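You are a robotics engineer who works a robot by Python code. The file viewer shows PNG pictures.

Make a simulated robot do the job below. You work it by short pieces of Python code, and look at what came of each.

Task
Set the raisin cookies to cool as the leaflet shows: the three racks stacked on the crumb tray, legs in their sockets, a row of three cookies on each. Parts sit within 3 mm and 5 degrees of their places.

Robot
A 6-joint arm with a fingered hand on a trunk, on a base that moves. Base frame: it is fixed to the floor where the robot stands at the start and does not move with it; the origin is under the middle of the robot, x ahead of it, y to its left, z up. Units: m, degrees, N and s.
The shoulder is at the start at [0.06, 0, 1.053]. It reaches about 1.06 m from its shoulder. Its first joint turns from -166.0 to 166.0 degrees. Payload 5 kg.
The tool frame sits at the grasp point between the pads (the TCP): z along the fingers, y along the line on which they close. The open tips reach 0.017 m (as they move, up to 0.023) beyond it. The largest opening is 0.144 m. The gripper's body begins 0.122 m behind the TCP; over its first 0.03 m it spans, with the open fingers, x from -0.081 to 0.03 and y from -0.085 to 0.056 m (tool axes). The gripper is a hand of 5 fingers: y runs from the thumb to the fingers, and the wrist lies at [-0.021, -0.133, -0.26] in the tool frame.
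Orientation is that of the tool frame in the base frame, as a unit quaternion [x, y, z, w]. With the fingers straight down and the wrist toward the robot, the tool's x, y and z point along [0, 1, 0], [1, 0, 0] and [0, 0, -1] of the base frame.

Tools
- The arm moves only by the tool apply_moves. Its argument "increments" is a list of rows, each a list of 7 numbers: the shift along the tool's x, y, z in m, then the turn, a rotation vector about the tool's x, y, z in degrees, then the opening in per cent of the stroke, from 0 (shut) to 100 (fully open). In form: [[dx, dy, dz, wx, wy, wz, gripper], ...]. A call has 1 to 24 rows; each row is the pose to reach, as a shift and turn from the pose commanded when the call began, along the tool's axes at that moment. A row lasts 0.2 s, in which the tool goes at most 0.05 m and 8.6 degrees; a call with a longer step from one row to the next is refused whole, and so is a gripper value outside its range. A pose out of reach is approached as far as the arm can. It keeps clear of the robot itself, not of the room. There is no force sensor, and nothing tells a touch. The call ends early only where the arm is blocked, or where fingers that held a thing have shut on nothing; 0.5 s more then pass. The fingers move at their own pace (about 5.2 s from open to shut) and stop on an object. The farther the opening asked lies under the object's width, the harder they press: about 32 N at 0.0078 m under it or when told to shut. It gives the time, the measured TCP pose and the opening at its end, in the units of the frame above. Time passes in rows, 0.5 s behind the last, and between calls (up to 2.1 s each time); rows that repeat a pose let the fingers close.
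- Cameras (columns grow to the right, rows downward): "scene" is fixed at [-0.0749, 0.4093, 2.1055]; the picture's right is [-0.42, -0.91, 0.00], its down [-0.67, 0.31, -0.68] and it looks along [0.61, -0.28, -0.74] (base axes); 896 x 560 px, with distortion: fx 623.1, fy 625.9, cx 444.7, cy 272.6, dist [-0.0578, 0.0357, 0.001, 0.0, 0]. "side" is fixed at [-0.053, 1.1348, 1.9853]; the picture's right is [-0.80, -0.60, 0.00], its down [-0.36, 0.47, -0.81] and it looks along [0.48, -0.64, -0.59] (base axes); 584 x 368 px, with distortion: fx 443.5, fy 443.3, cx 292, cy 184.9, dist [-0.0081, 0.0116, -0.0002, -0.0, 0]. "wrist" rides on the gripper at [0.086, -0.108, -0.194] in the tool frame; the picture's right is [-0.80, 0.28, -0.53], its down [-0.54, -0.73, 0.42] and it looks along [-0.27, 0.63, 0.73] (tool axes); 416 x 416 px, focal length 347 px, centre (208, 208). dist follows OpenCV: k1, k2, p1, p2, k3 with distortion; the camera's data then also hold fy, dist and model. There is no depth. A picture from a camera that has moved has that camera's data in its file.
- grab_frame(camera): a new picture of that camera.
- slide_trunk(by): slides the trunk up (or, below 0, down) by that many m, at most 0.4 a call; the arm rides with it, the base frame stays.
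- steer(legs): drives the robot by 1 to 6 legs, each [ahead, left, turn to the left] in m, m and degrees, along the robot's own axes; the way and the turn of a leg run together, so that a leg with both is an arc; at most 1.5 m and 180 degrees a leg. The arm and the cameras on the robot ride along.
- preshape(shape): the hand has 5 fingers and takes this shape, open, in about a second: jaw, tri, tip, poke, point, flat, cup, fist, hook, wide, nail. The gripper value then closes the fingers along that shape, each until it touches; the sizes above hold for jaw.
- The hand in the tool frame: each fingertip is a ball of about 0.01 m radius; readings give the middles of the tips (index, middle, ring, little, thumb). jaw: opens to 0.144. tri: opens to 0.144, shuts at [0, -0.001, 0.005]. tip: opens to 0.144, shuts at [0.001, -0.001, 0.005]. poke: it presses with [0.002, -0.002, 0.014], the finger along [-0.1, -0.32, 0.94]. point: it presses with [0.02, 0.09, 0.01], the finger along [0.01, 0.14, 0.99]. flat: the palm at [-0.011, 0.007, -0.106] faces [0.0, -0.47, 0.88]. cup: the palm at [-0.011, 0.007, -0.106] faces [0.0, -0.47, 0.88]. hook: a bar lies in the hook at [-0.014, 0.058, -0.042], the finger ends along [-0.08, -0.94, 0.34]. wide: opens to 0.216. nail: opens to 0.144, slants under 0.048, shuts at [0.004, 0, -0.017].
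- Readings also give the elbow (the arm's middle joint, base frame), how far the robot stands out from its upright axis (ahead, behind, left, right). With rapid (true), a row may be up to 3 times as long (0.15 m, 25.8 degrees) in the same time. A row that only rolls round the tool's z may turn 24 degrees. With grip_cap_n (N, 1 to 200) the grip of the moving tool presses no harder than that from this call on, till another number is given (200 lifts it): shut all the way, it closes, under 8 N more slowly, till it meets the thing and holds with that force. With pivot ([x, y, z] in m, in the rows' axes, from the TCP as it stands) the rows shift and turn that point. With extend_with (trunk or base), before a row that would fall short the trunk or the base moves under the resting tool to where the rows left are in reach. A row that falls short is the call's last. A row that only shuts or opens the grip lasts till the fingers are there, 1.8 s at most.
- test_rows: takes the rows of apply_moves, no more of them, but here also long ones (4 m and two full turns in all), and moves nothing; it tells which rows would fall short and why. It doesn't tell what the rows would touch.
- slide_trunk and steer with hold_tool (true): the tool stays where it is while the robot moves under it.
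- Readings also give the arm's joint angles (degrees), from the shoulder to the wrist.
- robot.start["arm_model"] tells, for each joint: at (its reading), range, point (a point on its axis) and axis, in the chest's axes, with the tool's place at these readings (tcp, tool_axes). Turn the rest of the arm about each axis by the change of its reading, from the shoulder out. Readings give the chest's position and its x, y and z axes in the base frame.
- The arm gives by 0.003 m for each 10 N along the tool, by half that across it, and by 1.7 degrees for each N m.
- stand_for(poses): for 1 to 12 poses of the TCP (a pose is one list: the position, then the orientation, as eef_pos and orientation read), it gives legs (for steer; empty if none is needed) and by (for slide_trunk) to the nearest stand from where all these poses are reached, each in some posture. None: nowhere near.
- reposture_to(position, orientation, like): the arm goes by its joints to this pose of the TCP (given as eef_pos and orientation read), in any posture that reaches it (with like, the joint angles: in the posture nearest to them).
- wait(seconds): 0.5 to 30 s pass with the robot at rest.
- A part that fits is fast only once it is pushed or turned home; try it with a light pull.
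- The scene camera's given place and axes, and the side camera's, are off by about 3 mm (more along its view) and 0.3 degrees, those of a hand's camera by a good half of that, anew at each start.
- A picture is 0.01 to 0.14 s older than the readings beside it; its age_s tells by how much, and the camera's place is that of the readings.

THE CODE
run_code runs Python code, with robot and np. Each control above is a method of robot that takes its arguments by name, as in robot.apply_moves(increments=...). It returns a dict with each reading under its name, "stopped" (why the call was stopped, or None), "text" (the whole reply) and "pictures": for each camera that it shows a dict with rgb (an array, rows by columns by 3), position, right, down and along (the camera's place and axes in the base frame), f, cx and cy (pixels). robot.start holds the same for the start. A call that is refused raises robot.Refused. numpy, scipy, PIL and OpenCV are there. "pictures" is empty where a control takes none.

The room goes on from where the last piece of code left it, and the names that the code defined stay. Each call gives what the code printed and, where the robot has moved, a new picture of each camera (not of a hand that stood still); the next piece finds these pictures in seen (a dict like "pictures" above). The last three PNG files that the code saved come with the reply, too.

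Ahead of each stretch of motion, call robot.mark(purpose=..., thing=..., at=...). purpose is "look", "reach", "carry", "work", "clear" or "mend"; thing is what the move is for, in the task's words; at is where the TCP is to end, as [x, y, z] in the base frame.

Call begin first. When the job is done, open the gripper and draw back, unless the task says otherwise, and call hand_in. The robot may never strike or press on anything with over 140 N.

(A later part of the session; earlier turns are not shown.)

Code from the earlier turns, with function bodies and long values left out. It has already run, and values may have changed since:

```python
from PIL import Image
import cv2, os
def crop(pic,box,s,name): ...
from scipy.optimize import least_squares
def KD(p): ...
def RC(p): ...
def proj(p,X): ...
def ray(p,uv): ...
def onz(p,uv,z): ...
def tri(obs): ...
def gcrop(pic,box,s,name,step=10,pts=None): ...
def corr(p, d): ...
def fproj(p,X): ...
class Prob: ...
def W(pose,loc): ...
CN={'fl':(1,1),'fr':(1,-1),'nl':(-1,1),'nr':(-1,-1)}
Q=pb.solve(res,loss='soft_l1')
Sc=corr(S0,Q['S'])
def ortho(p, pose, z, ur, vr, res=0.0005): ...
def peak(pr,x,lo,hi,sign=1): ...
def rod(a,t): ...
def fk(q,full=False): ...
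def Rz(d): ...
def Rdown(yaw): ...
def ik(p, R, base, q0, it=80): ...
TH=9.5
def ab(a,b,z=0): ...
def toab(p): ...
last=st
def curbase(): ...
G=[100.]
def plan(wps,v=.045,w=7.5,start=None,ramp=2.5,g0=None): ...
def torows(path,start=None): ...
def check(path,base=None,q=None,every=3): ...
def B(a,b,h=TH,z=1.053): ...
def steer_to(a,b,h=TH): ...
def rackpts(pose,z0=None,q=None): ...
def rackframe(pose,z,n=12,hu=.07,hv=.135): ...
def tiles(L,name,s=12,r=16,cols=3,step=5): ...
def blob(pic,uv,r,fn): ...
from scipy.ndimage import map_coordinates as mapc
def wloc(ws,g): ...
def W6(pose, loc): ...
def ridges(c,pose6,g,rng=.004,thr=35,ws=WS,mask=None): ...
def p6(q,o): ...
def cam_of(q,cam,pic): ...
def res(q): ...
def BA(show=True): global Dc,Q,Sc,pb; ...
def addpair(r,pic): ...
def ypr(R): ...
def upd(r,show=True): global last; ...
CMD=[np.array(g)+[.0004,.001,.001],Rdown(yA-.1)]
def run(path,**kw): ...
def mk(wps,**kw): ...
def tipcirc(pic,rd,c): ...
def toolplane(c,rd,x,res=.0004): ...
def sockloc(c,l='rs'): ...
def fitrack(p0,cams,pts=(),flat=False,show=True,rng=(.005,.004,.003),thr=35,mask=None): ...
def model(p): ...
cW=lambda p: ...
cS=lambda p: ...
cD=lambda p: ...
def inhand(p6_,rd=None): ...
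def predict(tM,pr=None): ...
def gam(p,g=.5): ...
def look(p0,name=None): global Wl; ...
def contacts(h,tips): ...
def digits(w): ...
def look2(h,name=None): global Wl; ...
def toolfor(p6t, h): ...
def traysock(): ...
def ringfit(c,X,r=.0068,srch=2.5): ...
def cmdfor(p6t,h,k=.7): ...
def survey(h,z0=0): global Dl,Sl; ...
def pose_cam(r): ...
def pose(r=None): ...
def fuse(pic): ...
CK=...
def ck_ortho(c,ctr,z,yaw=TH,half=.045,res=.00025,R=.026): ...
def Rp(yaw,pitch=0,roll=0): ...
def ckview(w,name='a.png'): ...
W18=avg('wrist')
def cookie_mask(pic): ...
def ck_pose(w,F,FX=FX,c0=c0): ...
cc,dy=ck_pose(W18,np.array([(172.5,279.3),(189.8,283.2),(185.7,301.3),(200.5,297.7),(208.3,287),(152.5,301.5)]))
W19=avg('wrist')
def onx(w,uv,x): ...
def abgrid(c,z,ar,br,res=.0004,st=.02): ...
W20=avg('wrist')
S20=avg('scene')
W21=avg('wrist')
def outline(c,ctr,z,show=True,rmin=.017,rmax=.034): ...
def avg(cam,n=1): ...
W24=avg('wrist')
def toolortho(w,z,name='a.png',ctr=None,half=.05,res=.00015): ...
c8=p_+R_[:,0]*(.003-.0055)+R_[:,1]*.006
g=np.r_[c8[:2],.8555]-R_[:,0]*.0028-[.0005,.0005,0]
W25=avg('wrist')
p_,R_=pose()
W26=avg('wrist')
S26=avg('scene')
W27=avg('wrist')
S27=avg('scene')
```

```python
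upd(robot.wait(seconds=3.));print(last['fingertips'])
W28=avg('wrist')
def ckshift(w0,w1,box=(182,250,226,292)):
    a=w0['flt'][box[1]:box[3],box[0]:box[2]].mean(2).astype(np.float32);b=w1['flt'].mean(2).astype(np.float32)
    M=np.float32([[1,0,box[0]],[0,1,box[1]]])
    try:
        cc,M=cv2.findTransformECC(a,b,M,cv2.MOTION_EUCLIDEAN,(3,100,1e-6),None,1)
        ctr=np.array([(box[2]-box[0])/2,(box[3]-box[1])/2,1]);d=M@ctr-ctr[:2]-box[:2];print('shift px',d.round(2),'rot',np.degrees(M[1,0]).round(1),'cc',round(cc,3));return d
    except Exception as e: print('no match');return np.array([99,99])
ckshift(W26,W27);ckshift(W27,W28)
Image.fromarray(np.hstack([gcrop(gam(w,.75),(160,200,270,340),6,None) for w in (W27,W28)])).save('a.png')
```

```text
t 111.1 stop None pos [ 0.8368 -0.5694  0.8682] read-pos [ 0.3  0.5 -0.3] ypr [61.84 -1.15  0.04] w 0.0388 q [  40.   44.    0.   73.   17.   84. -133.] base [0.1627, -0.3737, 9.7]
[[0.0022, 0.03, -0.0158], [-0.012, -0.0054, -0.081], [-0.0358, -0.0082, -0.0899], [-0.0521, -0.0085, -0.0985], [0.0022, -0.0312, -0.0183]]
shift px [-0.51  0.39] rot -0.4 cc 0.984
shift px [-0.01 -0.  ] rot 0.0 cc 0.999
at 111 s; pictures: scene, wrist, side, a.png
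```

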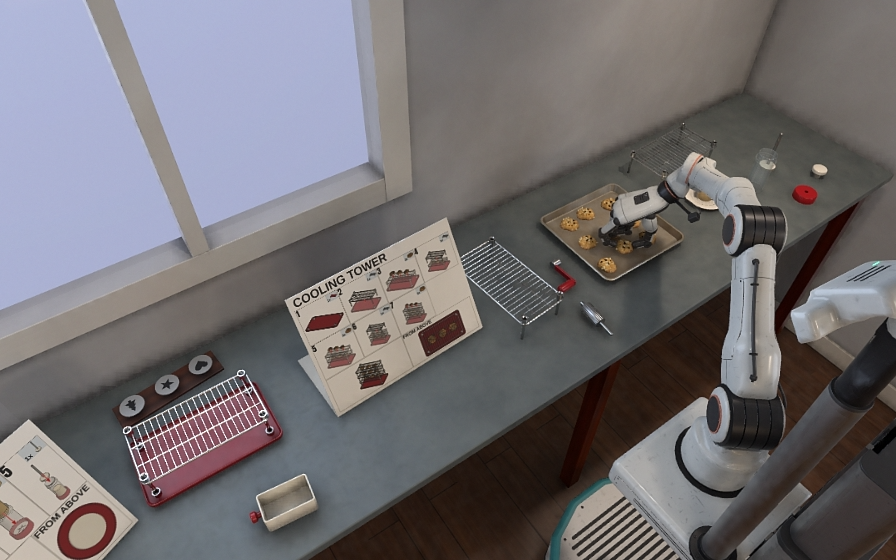

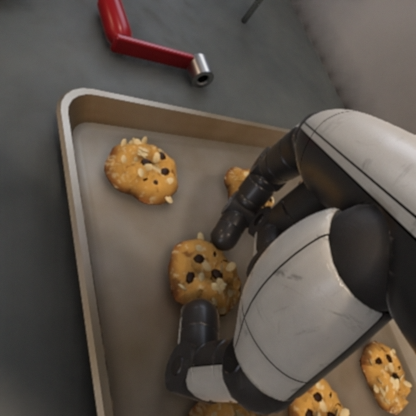

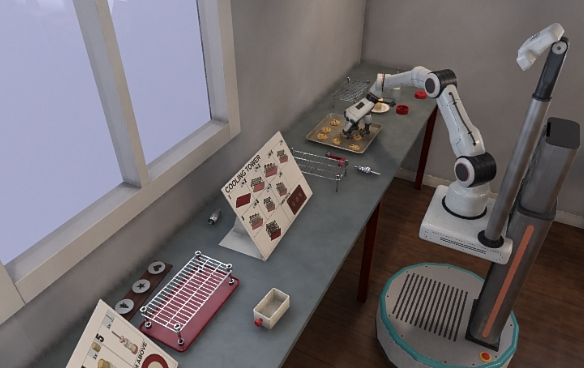

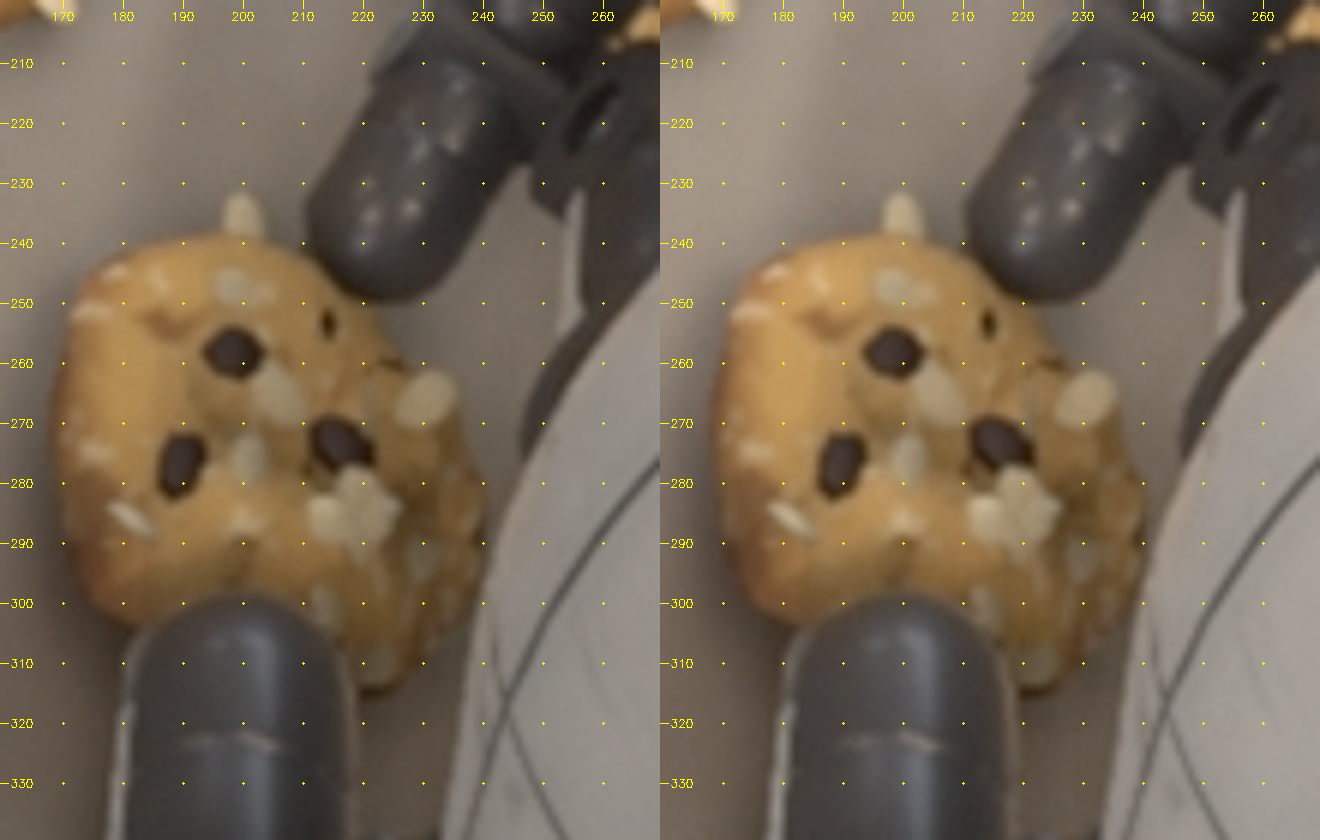

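```python
def steer2(a,b,h=TH):
    steer_to(a,b,h);CMD[:]=pose()
def held(ref):
    w=avg('wrist');d=ckshift(ref,w);assert np.abs(d).max()<6 and not last['stopped'],'cookie moved';return w
tgt=W(Q['R1'],[0,.078,Q['R1'][3]+.067])[0]
path=mk([(CMD[0]+[0,0,.04],None,None),(ab(.68,-.55,.965),Rp(42,-1.2),None),(ab(.62,-.20,.975),Rp(20,-1.2),None)],v=.04,w=6,ramp=3)
check(path,every=5)
run(path);held(W28)
steer2(.12,.08);held(W28)
path=mk([(ab(.70,.44,.975),None,None),(tgt+[0,0,.008],Rp(18,-1.2),None)],v=.04,ramp=3)
check(path,every=5)
run(path);W29=held(W28);S29=avg('scene');D29=avg('side')
gcrop(W29,(0,60,330,416),3,'a.png',step=20,pts=fproj(cW(W29),model(p6(Q,'R1'))));
```

```text
0 [ 0.731 -0.699  0.88 ] [  40.   44.    0.   72.   16.   85. -133.] dq 1 e 0.0
5 [ 0.686 -0.57   0.963] [  33.   14.    0.  105.   28.   63. -109.] dq 8 e 0.0
10 [ 0.643 -0.381  0.973] [  8.  -8.   0. 129.  27.  33. -62.] dq 14 e 0.0
11 [ 0.637 -0.343  0.974] [  1. -10.   0. 131.  19.  28. -45.] dq 17 e 0.0
12 [ 0.631 -0.305  0.974] [ -6. -11.   0. 132.   7.  26. -25.] dq 20 e 0.0
13 [ 0.626 -0.266  0.975] [-13. -11.   0. 132.  -8.  25.  -4.] dq 21 e 0.0
14 [ 0.623 -0.233  0.975] [-19. -10.   0. 131. -20.  26.  12.] dq 16 e 0.0
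15 [ 0.621 -0.211  0.975] [-23.  -9.   0. 130. -26.  27.  21.] dq 9 e 0.0
16 [ 0.62  -0.2    0.975] [-25.  -8.   0. 129. -29.  27.  25.] dq 4 e 0.0
t 115.5 stop None pos [ 0.6444 -0.095   0.9767] read-pos [ 0.8  0.5 -0.6] ypr [20.19 -1.27 -0.08] w 0.0388 q [-25.  -8.   0. 129. -29.  27.  25.] base [0.1627, -0.3737, 9.7]
miss mm [-0.1 -0.1  1.7] deg [-0.05 -0.1   0.18]
shift px [0.11 0.03] rot -0.2 cc 0.966
t 118.4 stop None pos [0.584  0.3776 0.9755] read-pos [-0.6  0.3 -0.5] ypr [20.   -1.35 -0.1 ] w 0.0388 q [-25.  -8.   0. 129. -29.  27.  25.] base [0.1027, 0.0969, 9.7]
shift px [ 0.07 -0.05] rot -0.5 cc 0.937
0 [0.64  0.288 0.975] [-26.  -7.   0. 128. -31.  28.  28.] dq 3 e 0.0
5 [0.702 0.445 0.975] [-39.  14.   0. 104. -44.  37.  43.] dq 6 e 0.0
10 [0.814 0.555 0.949] [-41.  40.   0.  68. -42.  49.  36.] dq 6 e 0.0
11 [0.822 0.56  0.946] [-41.  42.   0.  65. -42.  50.  35.] dq 3 e 0.0
t 122.0 stop None pos [0.7192 0.6888 0.9476] read-pos [-0.2 -0.1 -0.1] ypr [18.15 -1.05  0.  ] w 0.0388 q [-41.  42.   0.  64. -42.  50.  35.] base [0.1027, 0.097, 9.7]
miss mm [0.8 0.6 1.4] deg [-0.04  0.14  0.15]
shift px [0.05 0.12] rot -0.6 cc 0.937
at 122 s; pictures: scene, wrist, side, a.png
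```

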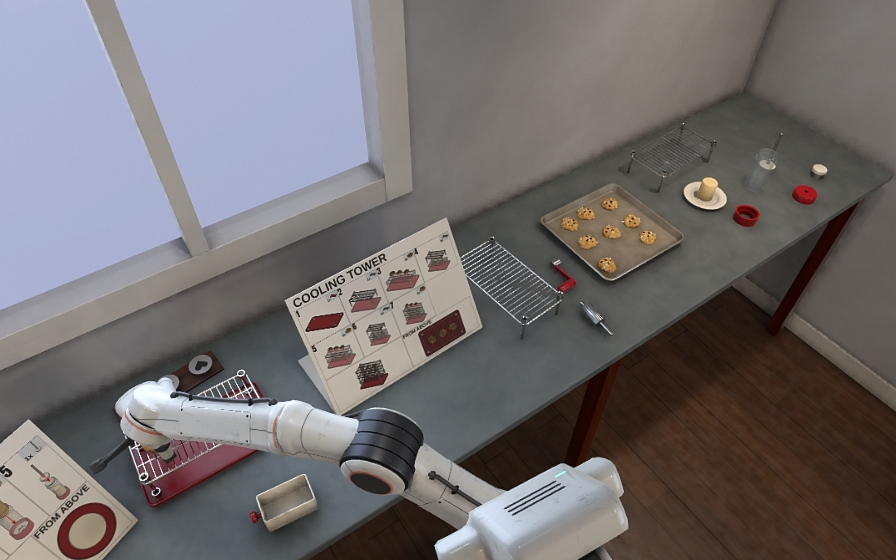

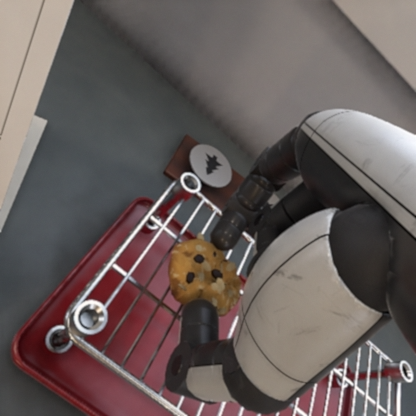

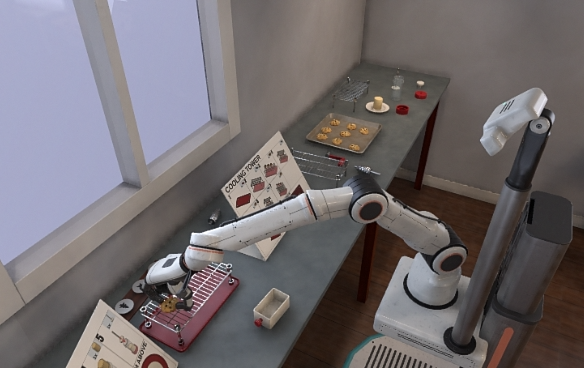

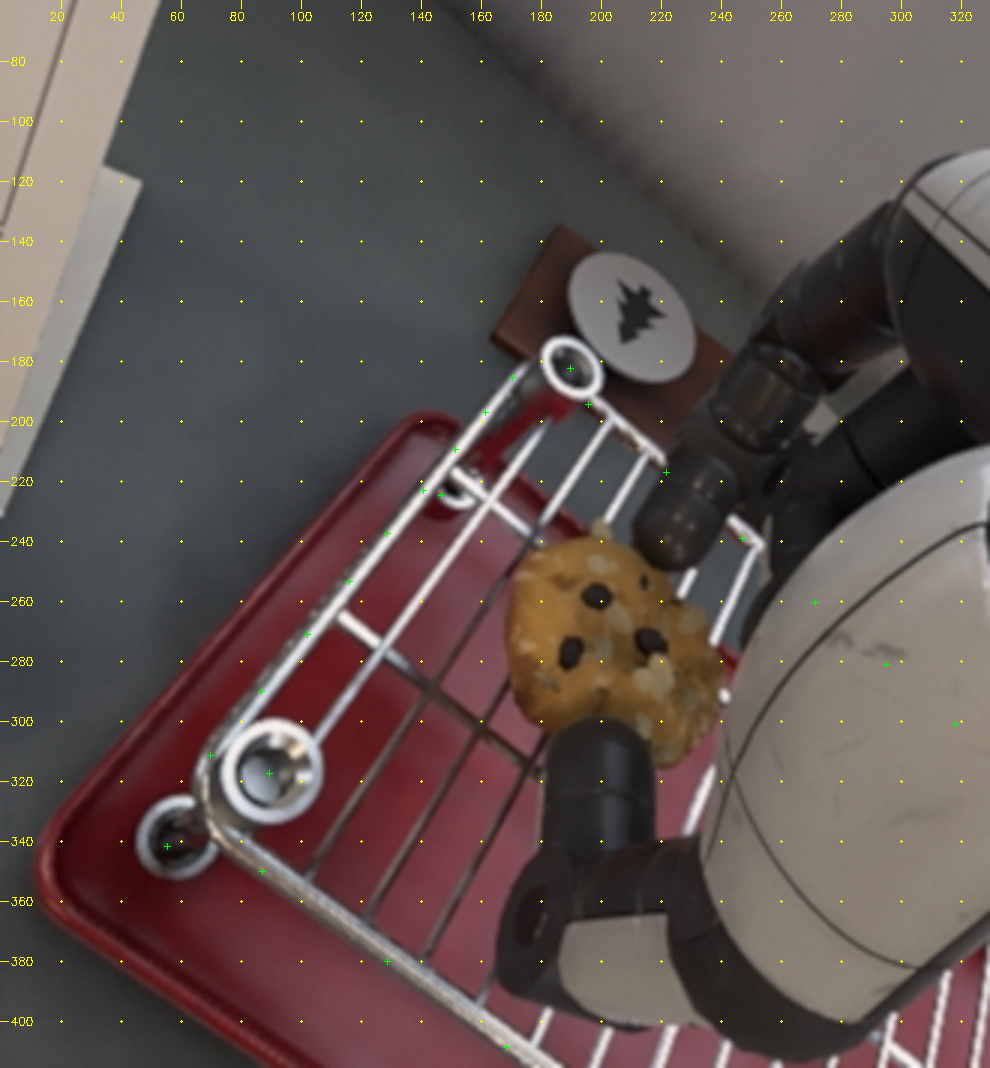

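```python
ZF=.8655
def contour(c,ctr,z,n=72):
    f=cv2.GaussianBlur(c['flt'],(0,0),.5);Y=(f[...,1]-f[...,2])/(f[...,0]+15);V=f.max(2)
    th=np.linspace(0,2*np.pi,n,endpoint=False);rr=np.arange(.014,.040,.00025);out=[]
    for t in th:
        uv=fproj(c,np.c_[ctr[0]+rr*np.cos(t),ctr[1]+rr*np.sin(t),rr*0+z])
        if uv.min()<1 or uv[:,0].max()>Y.shape[1]-2 or uv[:,1].max()>Y.shape[0]-2: continue
        y=mapc(Y,uv.T[::-1],order=1);v=mapc(V,uv.T[::-1],order=1)
        k=10;g=np.convolve(y,np.r_[-np.ones(k),np.ones(k)]/k,'same');g[:k]=0;g[-k:]=0
        j=g.argmax()
        if g[j]<.07 or y[j-k:j].mean()<.19: continue
        hi=y[j-k:j-3].mean();lo=y[j+3:j+k].mean();seg=y[j-6:j+6]-(hi+lo)/2;ii=np.where((seg[:-1]>0)&(seg[1:]<=0))[0]
        if not len(ii) or y[j+8:].max()>.27: continue
        jj=j-6+ii[0]+seg[ii[0]]/(seg[ii[0]]-seg[ii[0]+1]);pt=np.array([np.interp(jj,np.arange(len(rr)),uv[:,i]) for i in (0,1)])
        out.append(pt)
    out=np.array(out).reshape(-1,2)
    if 'rd' in c and len(out):
        p,R=pose(c['rd']);T=np.array(c['rd']['fingertips']);C,d=ray(c,out);keep=np.ones(len(out),bool)
        for X,r in [(T[0],.0105),(T[4],.0135),(T[4]+[0,-.012,-.007],.0135)]:
            keep&=np.linalg.norm(np.cross(d,p+R@X-C),axis=1)>r
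        keep&=~((out[:,0]>239-(out[:,1]-300)*.2)&(out[:,1]>250)&(out[:,0]<290))
        out=out[keep]
    return out
def rad(th,co): 
    r=co[0]+0*th
    for k in range((len(co)-1)//2): r=r+co[1+2*k]*np.cos((k+2)*th)+co[2+2*k]*np.sin((k+2)*th)
    return r
def silres(rays,x,y,zb,H,co,yaw=0):
    C,d=rays;s=np.linspace(-.15,.97,28);z=zb+s*H
    t=(z[None]-C[2])/d[:,2:3];X=C[0]+t*d[:,0:1]-x;Y=C[1]+t*d[:,1:2]-y
    return (np.hypot(X,Y)-rad(np.arctan2(Y,X)-yaw,co)*np.sqrt(1-np.where(s>0,s,s*2.5)**2)).min(1)
def ckfit(cams,ctr,zf,H=.010,dzb=.002,free=False,K=4,show=True,name=None):
    x=np.r_[ctr[0],ctr[1],zf+dzb,H,.025,np.zeros(2*K)];x0=x.copy()
    for it in range(2):
        cs=[contour(c,x[:2],zf+.003) for c in cams];rs=[ray(c,u) for c,u in zip(cams,cs)]
        def f(x):
            r=[silres(q,*x[:4],x[4:])/(.0005 if c['f']<400 else .001) for q,c in zip(rs,cams)]
            return np.concatenate(r+[(x[2:4]-x0[2:4])/(.003 if free else 1e-5),(x[4:5]-.025)/.002,x[5:]/(.003/np.repeat(np.arange(1,K+1),2))])
        s=least_squares(f,x,x_scale=1e-3,loss='soft_l1');s=least_squares(f,s.x,x_scale=1e-3,loss='cauchy');x=s.x
    if show: print('ck',x[:2],'zb,H,R',(np.r_[x[2]-zf,x[3:5]]*1e3).round(1),'co',(x[5:]*1e3).round(1),'n',[len(u) for u in cs],'med',np.median(abs(s.fun)).round(2))
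    if name:
        ims=[]
        for c,u in zip(cams,cs):
            im=ck_ortho(dict(c,rgb=gam(c,.8)),x,x[2],0,.04,.0002,.0001);P=np.atleast_2d(onz(c,u,x[2]))
            for q in P: cv2.circle(im,(int(200-(q[1]-x[1])/.0002),int(200-(q[0]-x[0])/.0002)),2,(0,255,255),-1)
            th=np.linspace(0,2*np.pi,90);r=rad(th,x[4:]);cv2.polylines(im,[np.c_[200-r*np.sin(th)/.0002,200-r*np.cos(th)/.0002].astype(np.int32)],True,(0,255,0),1);ims.append(im)
        while len(ims)%3: ims.append(ims[0]*0)
        Image.fromarray(np.vstack([np.hstack(ims[i:i+3]) for i in range(0,len(ims),3)])).save(name)
    return x
x7=ckfit([cW(W18),cW(W19),cW(W20),cW(W21),cW(W25),cS(S29)],cc,ZF,free=True,name='a.png')
for c in [cW(W18),cW(W19),cW(W20),cW(W21),cW(W25),cS(S29)]: print(((ckfit([c],x7,ZF,show=False)-x7)[:2]*1e3).round(1))
x8=ckfit([cW(W24),cW(W25),cW(W26)],c8,ZF,name='b.png')
```

```text
ck [ 0.8003 -0.4884] zb,H,R [ 2.  15.2 25.8] co [ 1.6  0.  -1.1 -0.1 -0.2  0.4  0.4 -0.5] n [43, 39, 42, 64, 67, 1] med 1.01
[3.3 0.2]
[ 2.1 -0.4]
[0.4 0.5]
[0.  0.2]
[0.5 1.6]
[-1.1  0.5]
ck [ 0.8345 -0.5647] zb,H,R [ 2.  10.  25.1] co [ 2.  -1.3  0.5 -2.3 -1.  -0.3  0.3  0.1] n [54, 49, 43] med 0.72
at 122 s; pictures: a.png, b.png
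```

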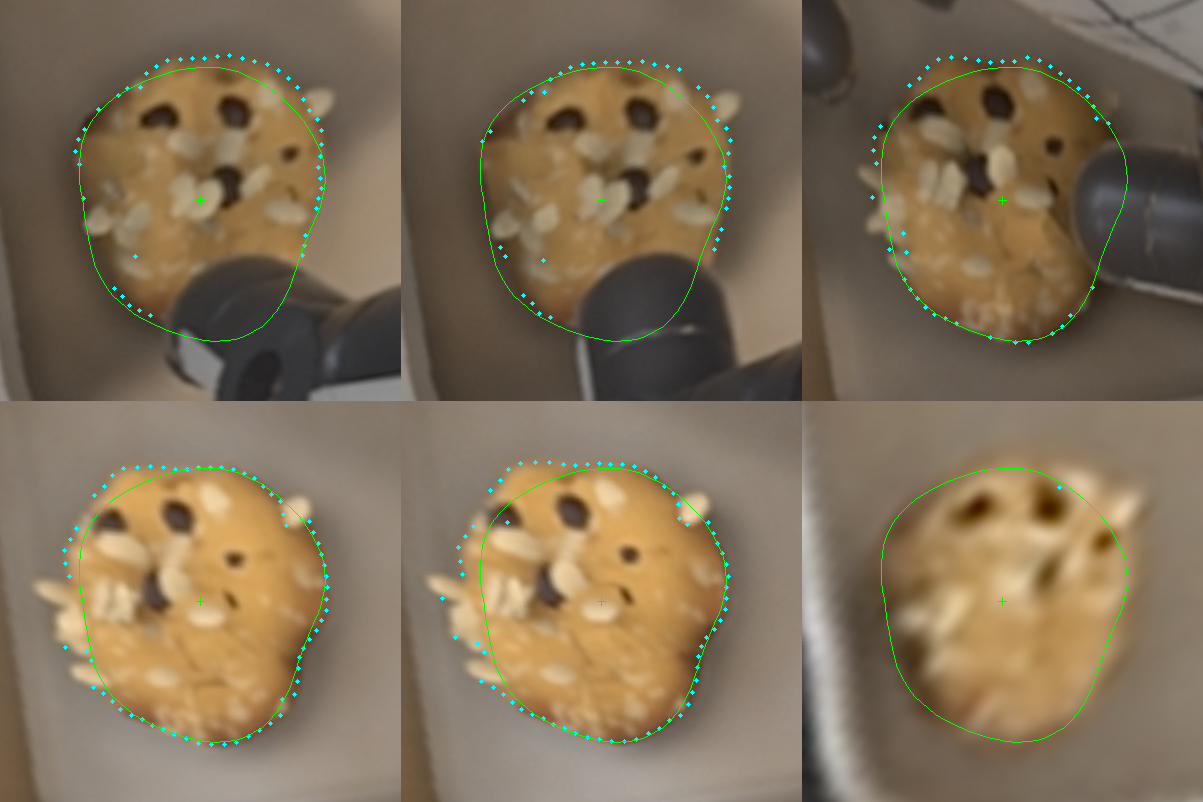

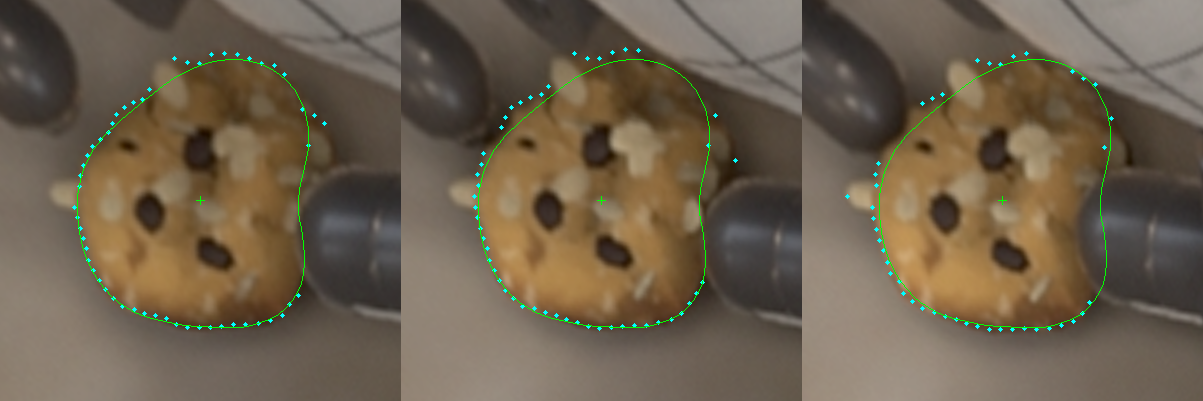

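```python
_contour=contour
def contour(c,ctr,z,n=72):
    if c['f']<400:
        u=_contour(c,ctr,z,n)
        if len(u): u=u[np.linalg.norm(np.atleast_2d(onz(c,u,z))[:,:2]-ctr[:2],axis=1)>.0205]
        return u
    f=c['flt'];Y=f[...,1]+.5*(f[...,1]-f[...,2]);out=[];rr=np.arange(.015,.040,.00025)
    for t in np.linspace(0,2*np.pi,48,endpoint=False):
        uv=fproj(c,np.c_[ctr[0]+rr*np.cos(t),ctr[1]+rr*np.sin(t),rr*0+z]);y=mapc(f[...,0]-.6*f[...,2],uv.T[::-1],order=3)
        k=16;g=np.convolve(y,np.r_[-np.ones(k),np.ones(k)]/k,'same');g[:k]=0;g[-k:]=0;j=g.argmax()
        if g[j]>15 and k<j<len(rr)-k-1: out.append(uv[j])
    return np.array(out)
x7=ckfit([cW(W18),cW(W19),cW(W20),cW(W21),cW(W25),cS(S29)],cc,ZF,H=.012,name='a.png')
print('scene only',((ckfit([cS(S29)],x7,ZF,H=.012)-x7)[:2]*1e3).round(1))
xB=ckfit([cW(W21),Sc,cS(S20)],ab(*CK[8]),ZF,H=.012,name='b.png')
xB=ckfit([cW(W21),Sc],ab(*CK[8]),ZF,H=.012,name='b.png')
print('scene only',((ckfit([Sc],xB,ZF,H=.012)-xB)[:2]*1e3).round(1))
XS={k:ckfit([Sc],ab(*CK[k]),ZF,H=.012,show=False) for k in CK}
ims=[ck_ortho(Sc,XS[k],ZF+.0105,TH,.04,.0002,.0001) for k in range(1,10)]
Image.fromarray(np.vstack([np.hstack(ims[i:i+3]) for i in (0,3,6)])).save('c.png')
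for k in range(1,10): print(k,toab(np.r_[XS[k][:2],0])[:2],(XS[k][4:]*1e3).round(1),'long axis yaw',round(np.degrees(np.arctan2(XS[k][6],XS[k][5]))/2))
```

```text
ck [ 0.8006 -0.4883] zb,H,R [ 2. 12. 26.] co [ 1.5  0.1 -1.1 -0.1 -0.2  0.4  0.2 -0.5] n [43, 41, 43, 64, 66, 45] med 1.21
ck [ 0.8018 -0.4908] zb,H,R [ 2.  12.  24.2] co [ 2.2  0.  -1.6 -0.7  0.2 -0.1  0.1  0.4] n [46] med 0.39
scene only [ 1.2 -2.5]
ck [ 0.8292 -0.578 ] zb,H,R [ 2. 12. 26.] co [-0.6 -2.2 -0.4 -0.5  0.6  0.5  0.5 -0.6] n [50, 48, 10] med 0.85
ck [ 0.8291 -0.5781] zb,H,R [ 2. 12. 26.] co [-0.6 -2.3 -0.4 -0.6  0.6  0.5  0.5 -0.6] n [50, 48] med 0.77
ck [ 0.8304 -0.5793] zb,H,R [ 2.  12.  23.4] co [-0.5 -1.4  1.   0.2  0.7 -0.3 -0.1 -1. ] n [48] med 0.41
scene only [ 1.3 -1.2]
1 [ 0.8902 -0.642 ] [24.8  0.6  0.9  0.1 -0.3  2.1 -0.2  0.6  0.7] long axis yaw 28
2 [ 0.8975 -0.712 ] [24.5 -0.5  1.   0.4 -0.6  1.   1.8  0.1  0.6] long axis yaw 60
3 [ 0.8884 -0.8045] [23.6 -1.2 -1.2 -0.9 -0.5  0.4 -0.   0.3  0.4] long axis yaw -67
4 [ 0.805  -0.6329] [23.9 -2.4 -0.5  0.3  0.4 -1.4  1.  -0.1  0.4] long axis yaw -84
5 [ 0.7963 -0.719 ] [24.2  0.9  1.   0.8 -1.2  0.3  0.4  0.  -0.5] long axis yaw 24
6 [ 0.7964 -0.803 ] [23.5 -0.6 -1.6  0.9 -1.2  0.1 -0.5 -0.9 -0.5] long axis yaw -55
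7 [ 0.7161 -0.617 ] [24.   2.4 -0.3 -1.6 -0.1  0.5 -0.4  0.5  0.2] long axis yaw -3
8 [ 0.7234 -0.7084] [23.4 -0.6 -1.4  0.9  0.1  0.8 -0.3 -0.1 -1. ] long axis yaw -57
9 [ 0.7223 -0.7912] [24.   0.6 -2.5  0.8  0.9  0.2 -0.3 -0.3  0.3] long axis yaw -38
at 122 s; pictures: a.png, b.png, c.png
```

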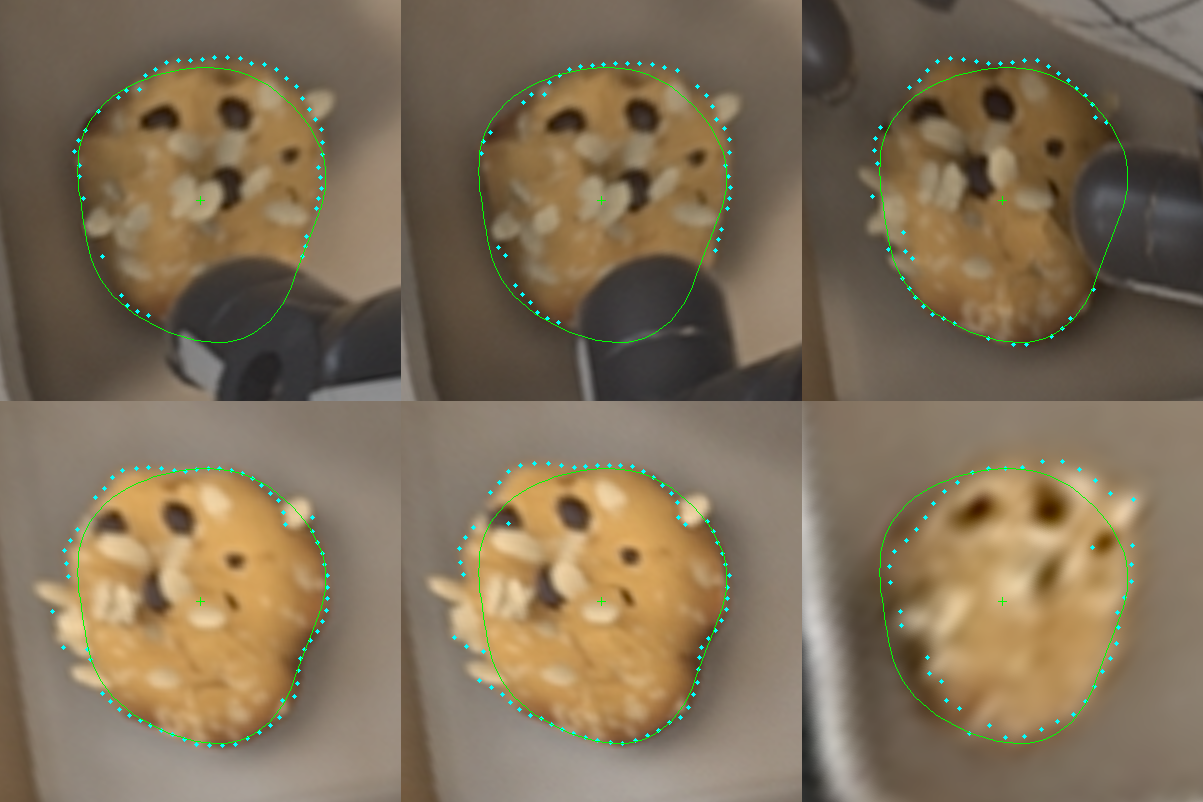

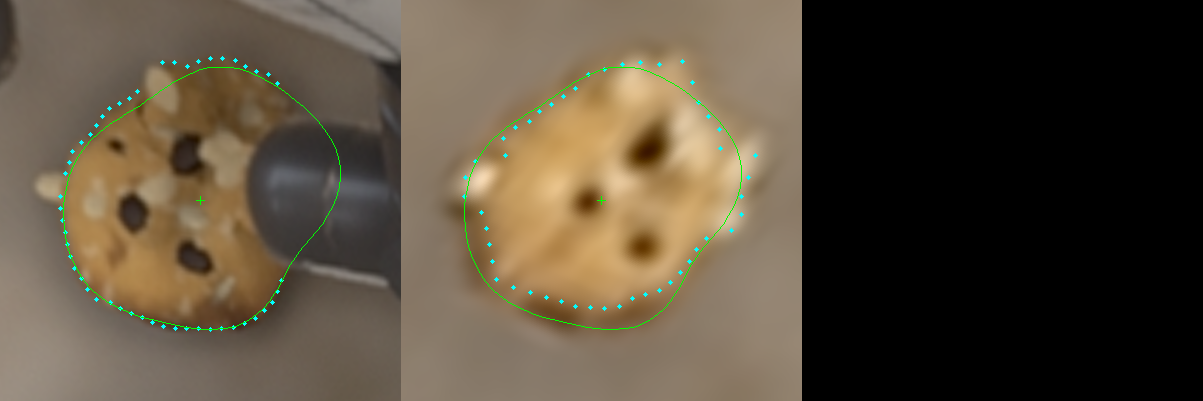

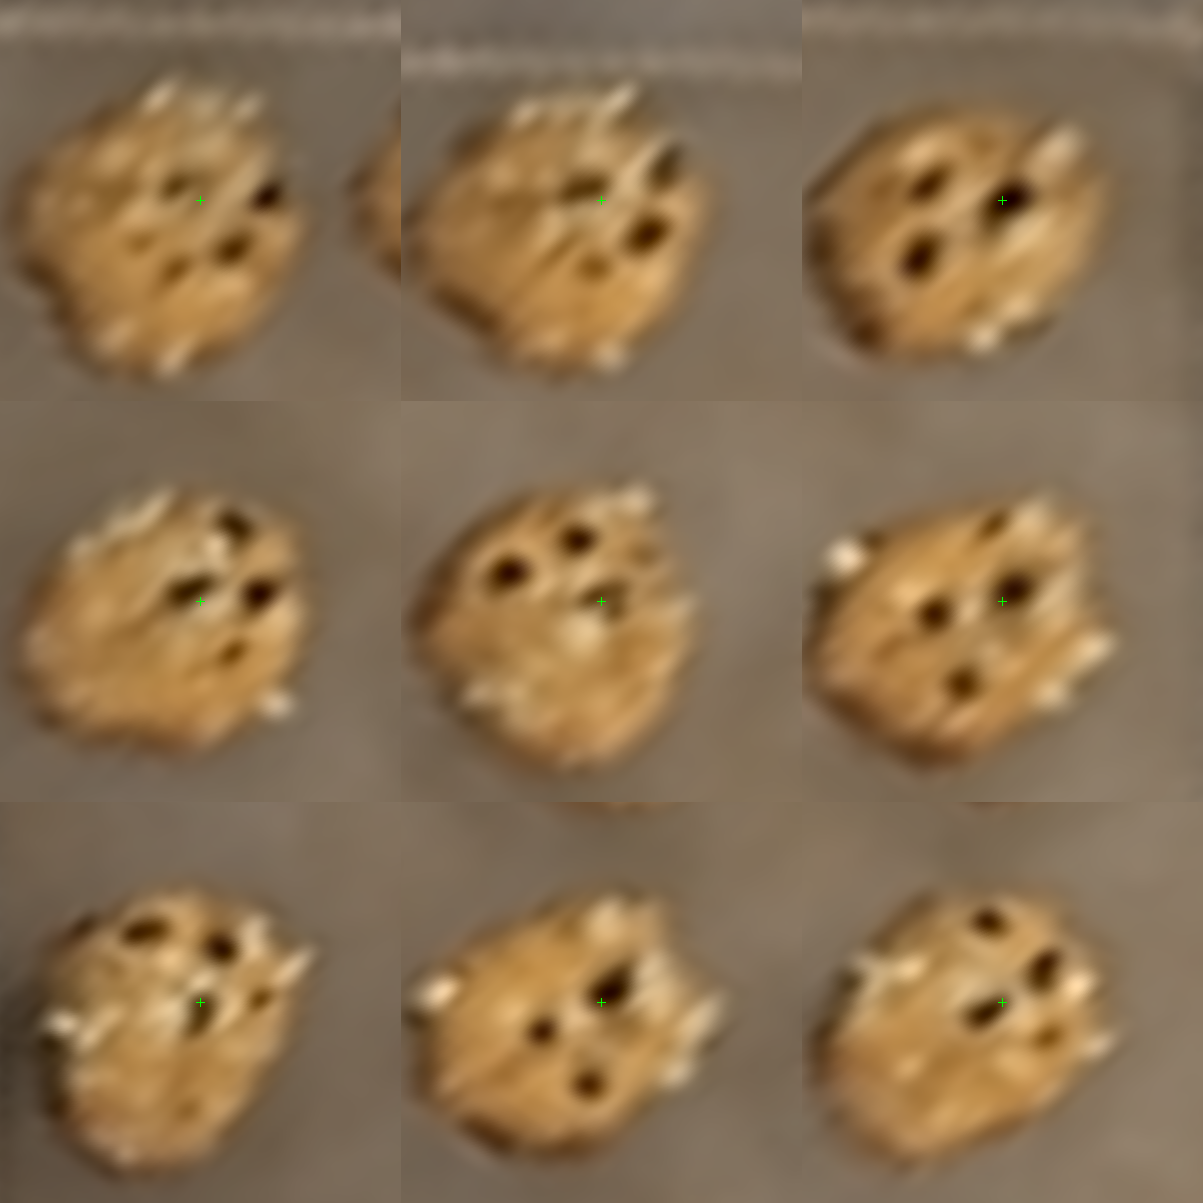

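```python
p_,R_=pose(W26['rd']);ckT=R_.T@(np.array([.8345,-.5658,ZF])-p_)+[0,0,.0004];print('in tool',ckT*1e3)
def handmask(p):
    return (p[0]>165 and 235<p[1] and p[0]<250) or (p[0]>205 and p[1]>105 and p[1]<416-(p[0]-290)*.8)
def rack_in(w,key,extra=None):
    c=cW(w);p0=p6(Q,key);pts=[]
    for k in CN:
        X=W6(p0,sockloc(k))[0];u=fproj(c,X)[0]
        if u.min()>16 and u.max()<400 and not handmask(u):
            uv,s,d=ringfit(c,X,srch=3)
            if s>60: pts.append((c,sockloc(k),uv,.12));print('ring',k,round(s),d.round(1))
    def m(p):
        if handmask(p): return True
        for v in (extra or []):
            if np.linalg.norm(onz(c,p,p0[3]+.07)-W6(p0,[0,v,.07])[0])<.034: return True
        return False
    return fitrack(p0,[c],pts,flat=True,rng=(.004,.003),mask=m)
pr=rack_in(W29,'R1')
def place_delta(pr,v,ckT,gap=.0007):
    p,R=pose();now=p+R@ckT;want=W6(pr,[0,v,Q['g'][2]+gap])[0];d=want-now;print('delta mm',(d*1e3).round(1),'miss',((p-CMD[0])*1e3).round(1));return d
d=place_delta(pr,.078,ckT)
g=CMD[0]+d+.4*(pose()[0]-CMD[0]-[.0004,.0004,.0005])
run(mk([(g+[0,0,.007],None,None),(g,None,None)],v=.008))
W30=held(W28);pr=rack_in(W30,'R1');d=place_delta(pr,.078,ckT)
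```

```text
in tool [ 4.0103 -0.1061 -7.6104]
ring fl 147 [ 0.3 -0.4]
ring nl 126 [ 0.7 -1.8]
pose [0.7307 0.6109 0.8718] deg [ 9.18 -0.   -0.  ] n [27] med 0.22 pts [ 3.2  2.4  0.2 17.5] sd [0.0002 0.0001 0.0013 0.0002 0.001  0.001 ]
delta mm [  0.6  -4.7 -15.9] miss [0.8 0.6 1.4]
t 123.0 stop None pos [0.7193 0.6849 0.9327] read-pos [-0.  -0.2 -0. ] ypr [18.11 -1.04 -0.01] w 0.0387 q [-40.  42.   0.  66. -42.  48.  36.] base [0.1027, 0.097, 9.7]
miss mm [0.2 1.3 2.1] deg [-0.06  0.14  0.11]
shift px [0.15 0.28] rot -0.1 cc 0.935
ring fl 139 [-0.2  0.3]
ring nl 146 [-0.4  0. ]
pose [0.7297 0.6108 0.8722] deg [ 9.13 -0.04  0.02] n [31] med 0.2 pts [ 4.2 -0.1 -0.6 11. ] sd [0.0002 0.0001 0.0015 0.0001 0.0012 0.0011]
delta mm [-0.5 -0.8 -0.8] miss [0.2 1.3 2.1]
at 123 s; pictures: scene, wrist, side
```

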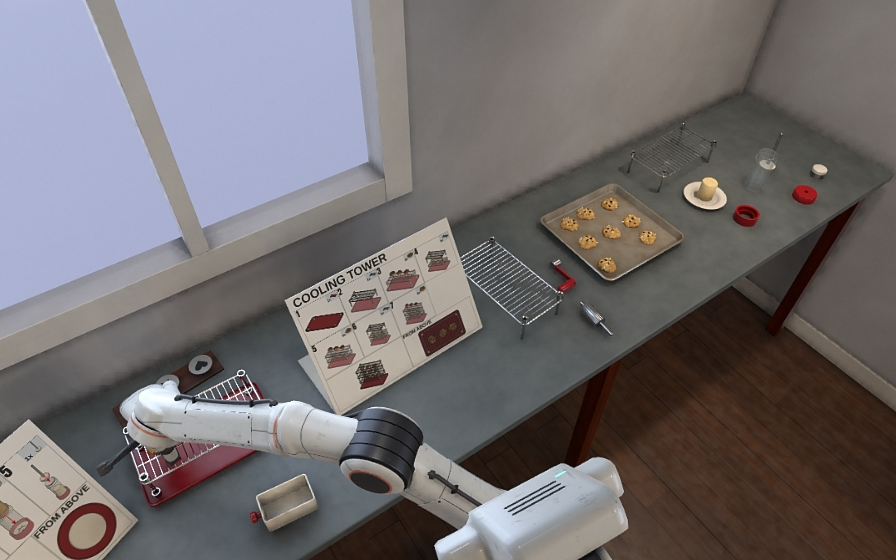

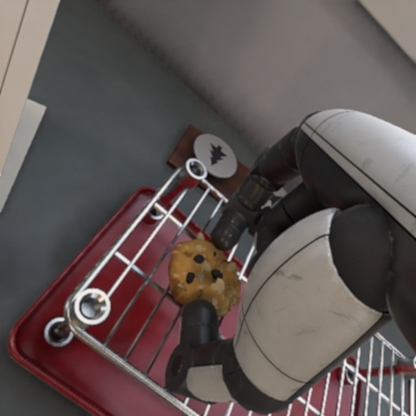

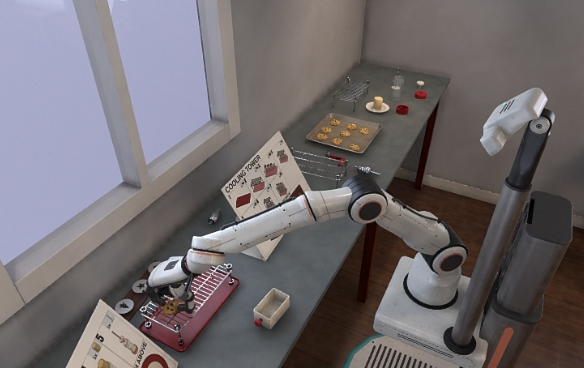

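```python
def release_and_go(d,nxt,yaw,zt,stand=(.12,-.33),g_open=33.):
    g=CMD[0]+d;R_=CMD[1];bb=toab([*curbase()[:2],0])[1]
    tr=ab(.63,bb+.08,zt)
    robot.mark(purpose='clear',thing='raisin cookie',at=tr.tolist())
    y0=ypr(R_)[0];ym=np.clip(y0+(yaw-y0)*.4,-10,30)
    path=([(g,R_,G[0])] if np.linalg.norm(d)>.0005 else [])+[(g,R_,g_open)]*2
    path+=plan([(g+[0,0,.03],None,None),(ab(.70,min(toab(g)[1]-.03,.42),zt),None,None),(tr,Rp(ym,-1.2),None)],start=(g,R_),g0=g_open,ramp=3)
    run(path)
def to_cookie(c,yaw,stand=(.12,-.33),op=34.,zh=.882):
    R_=Rp(yaw,-1.2);h=np.r_[c[:2],zh]-R_[:,0]*.0028-[.0005,.0005,0]
    robot.mark(purpose='reach',thing='raisin cookie',at=[float(h[0]),float(h[1]),.858])
    if stand: steer2(*stand)
    s=toab(CMD[0]);e=toab(h);m=s+(e-s)*np.clip((-.50-s[1])/(e[1]-s[1]),.55,.9);m[2]=.965
    y0=ypr(CMD[1])[0]
    path=mk([(ab(*m),Rp(y0+(yaw-y0)*.7,-1.2),op),(h,R_,op)],g0=op,w=6.5);check(path,every=20);run(path);print(last['fingertips'][::4])
    return avg('wrist')
release_and_go(d,4,10,.975)
S31=avg('scene');D31=avg('side')
def tower_view(key,cams,name='a.png',dz=.003):
    ims=[]
    for c in cams:
        im,u,v=ortho(c,Q[key],Q[key][3]+Q['g'][2]+dz,(-.045,.045),(-.13,.13),.0002)
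        for vv in (-.078,0,.078):
            x=int(round((.13-vv)/.0002));cv2.circle(im,(x,225),125,(0,255,0),1);cv2.drawMarker(im,(x,225),(0,255,0),0,30)
        ims.append(im)
    Image.fromarray(np.vstack(ims)).save(name)
tower_view('R1',[cS(S31),cD(D31)])
W32=to_cookie(ab(*CK[4]),10)
x4=ckfit([cW(W32),cW(W18),cW(W19)],ab(*CK[4]),ZF,H=.012,name='b.png');toolortho(W32,.868,'c.png');
```

```text
t 128.2 stop None pos [0.5953 0.2643 0.9751] read-pos [-0.1 -0.4  0.1] ypr [15.12 -1.16 -0.01] w 0.0489 q [ -8. -15.   0. 135. -11.  25.   0.] base [0.1027, 0.097, 9.7]
miss mm [0.5 1.3 0.1] deg [-0.02  0.04  0.32]
t 130.8 stop None pos [ 0.6642 -0.1428  0.9749] read-pos [-0.1  0.1 -0.7] ypr [15.03 -1.32  0.07] w 0.0489 q [ -8. -15.   0. 135. -11.  25.   0.] base [0.1772, -0.309, 9.5]
0 [ 0.639 -0.266  0.975] [ -5. -14.   0. 135.  -6.  25.  -6.] dq 6 e 0.0
11 [ 0.803 -0.633  0.882] [ 34.  32.   0.  92.  34.  36. -76.] dq 2 e 0.0
t 134.4 stop None pos [ 0.8977 -0.4909  0.8819] read-pos [-0.3  0.5  0.6] ypr [10.26 -1.24 -0.02] w 0.0489 q [ 34.  32.   0.  92.  34.  36. -76.] base [0.1771, -0.309, 9.5]
miss mm [ 0.8  1.  -0.1] deg [-0.01 -0.04  0.26]
[[0.0028, 0.035, -0.0161], [0.0014, -0.0358, -0.0164]]
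ck [ 0.8987 -0.49  ] zb,H,R [ 2. 12. 26.] co [-1.5 -1.9  2.  -1.3 -0.1 -0.6  0.4 -0.2] n [41, 37, 29] med 0.91
at 134 s; pictures: scene, wrist, side, a.png, b.png, c.png
```

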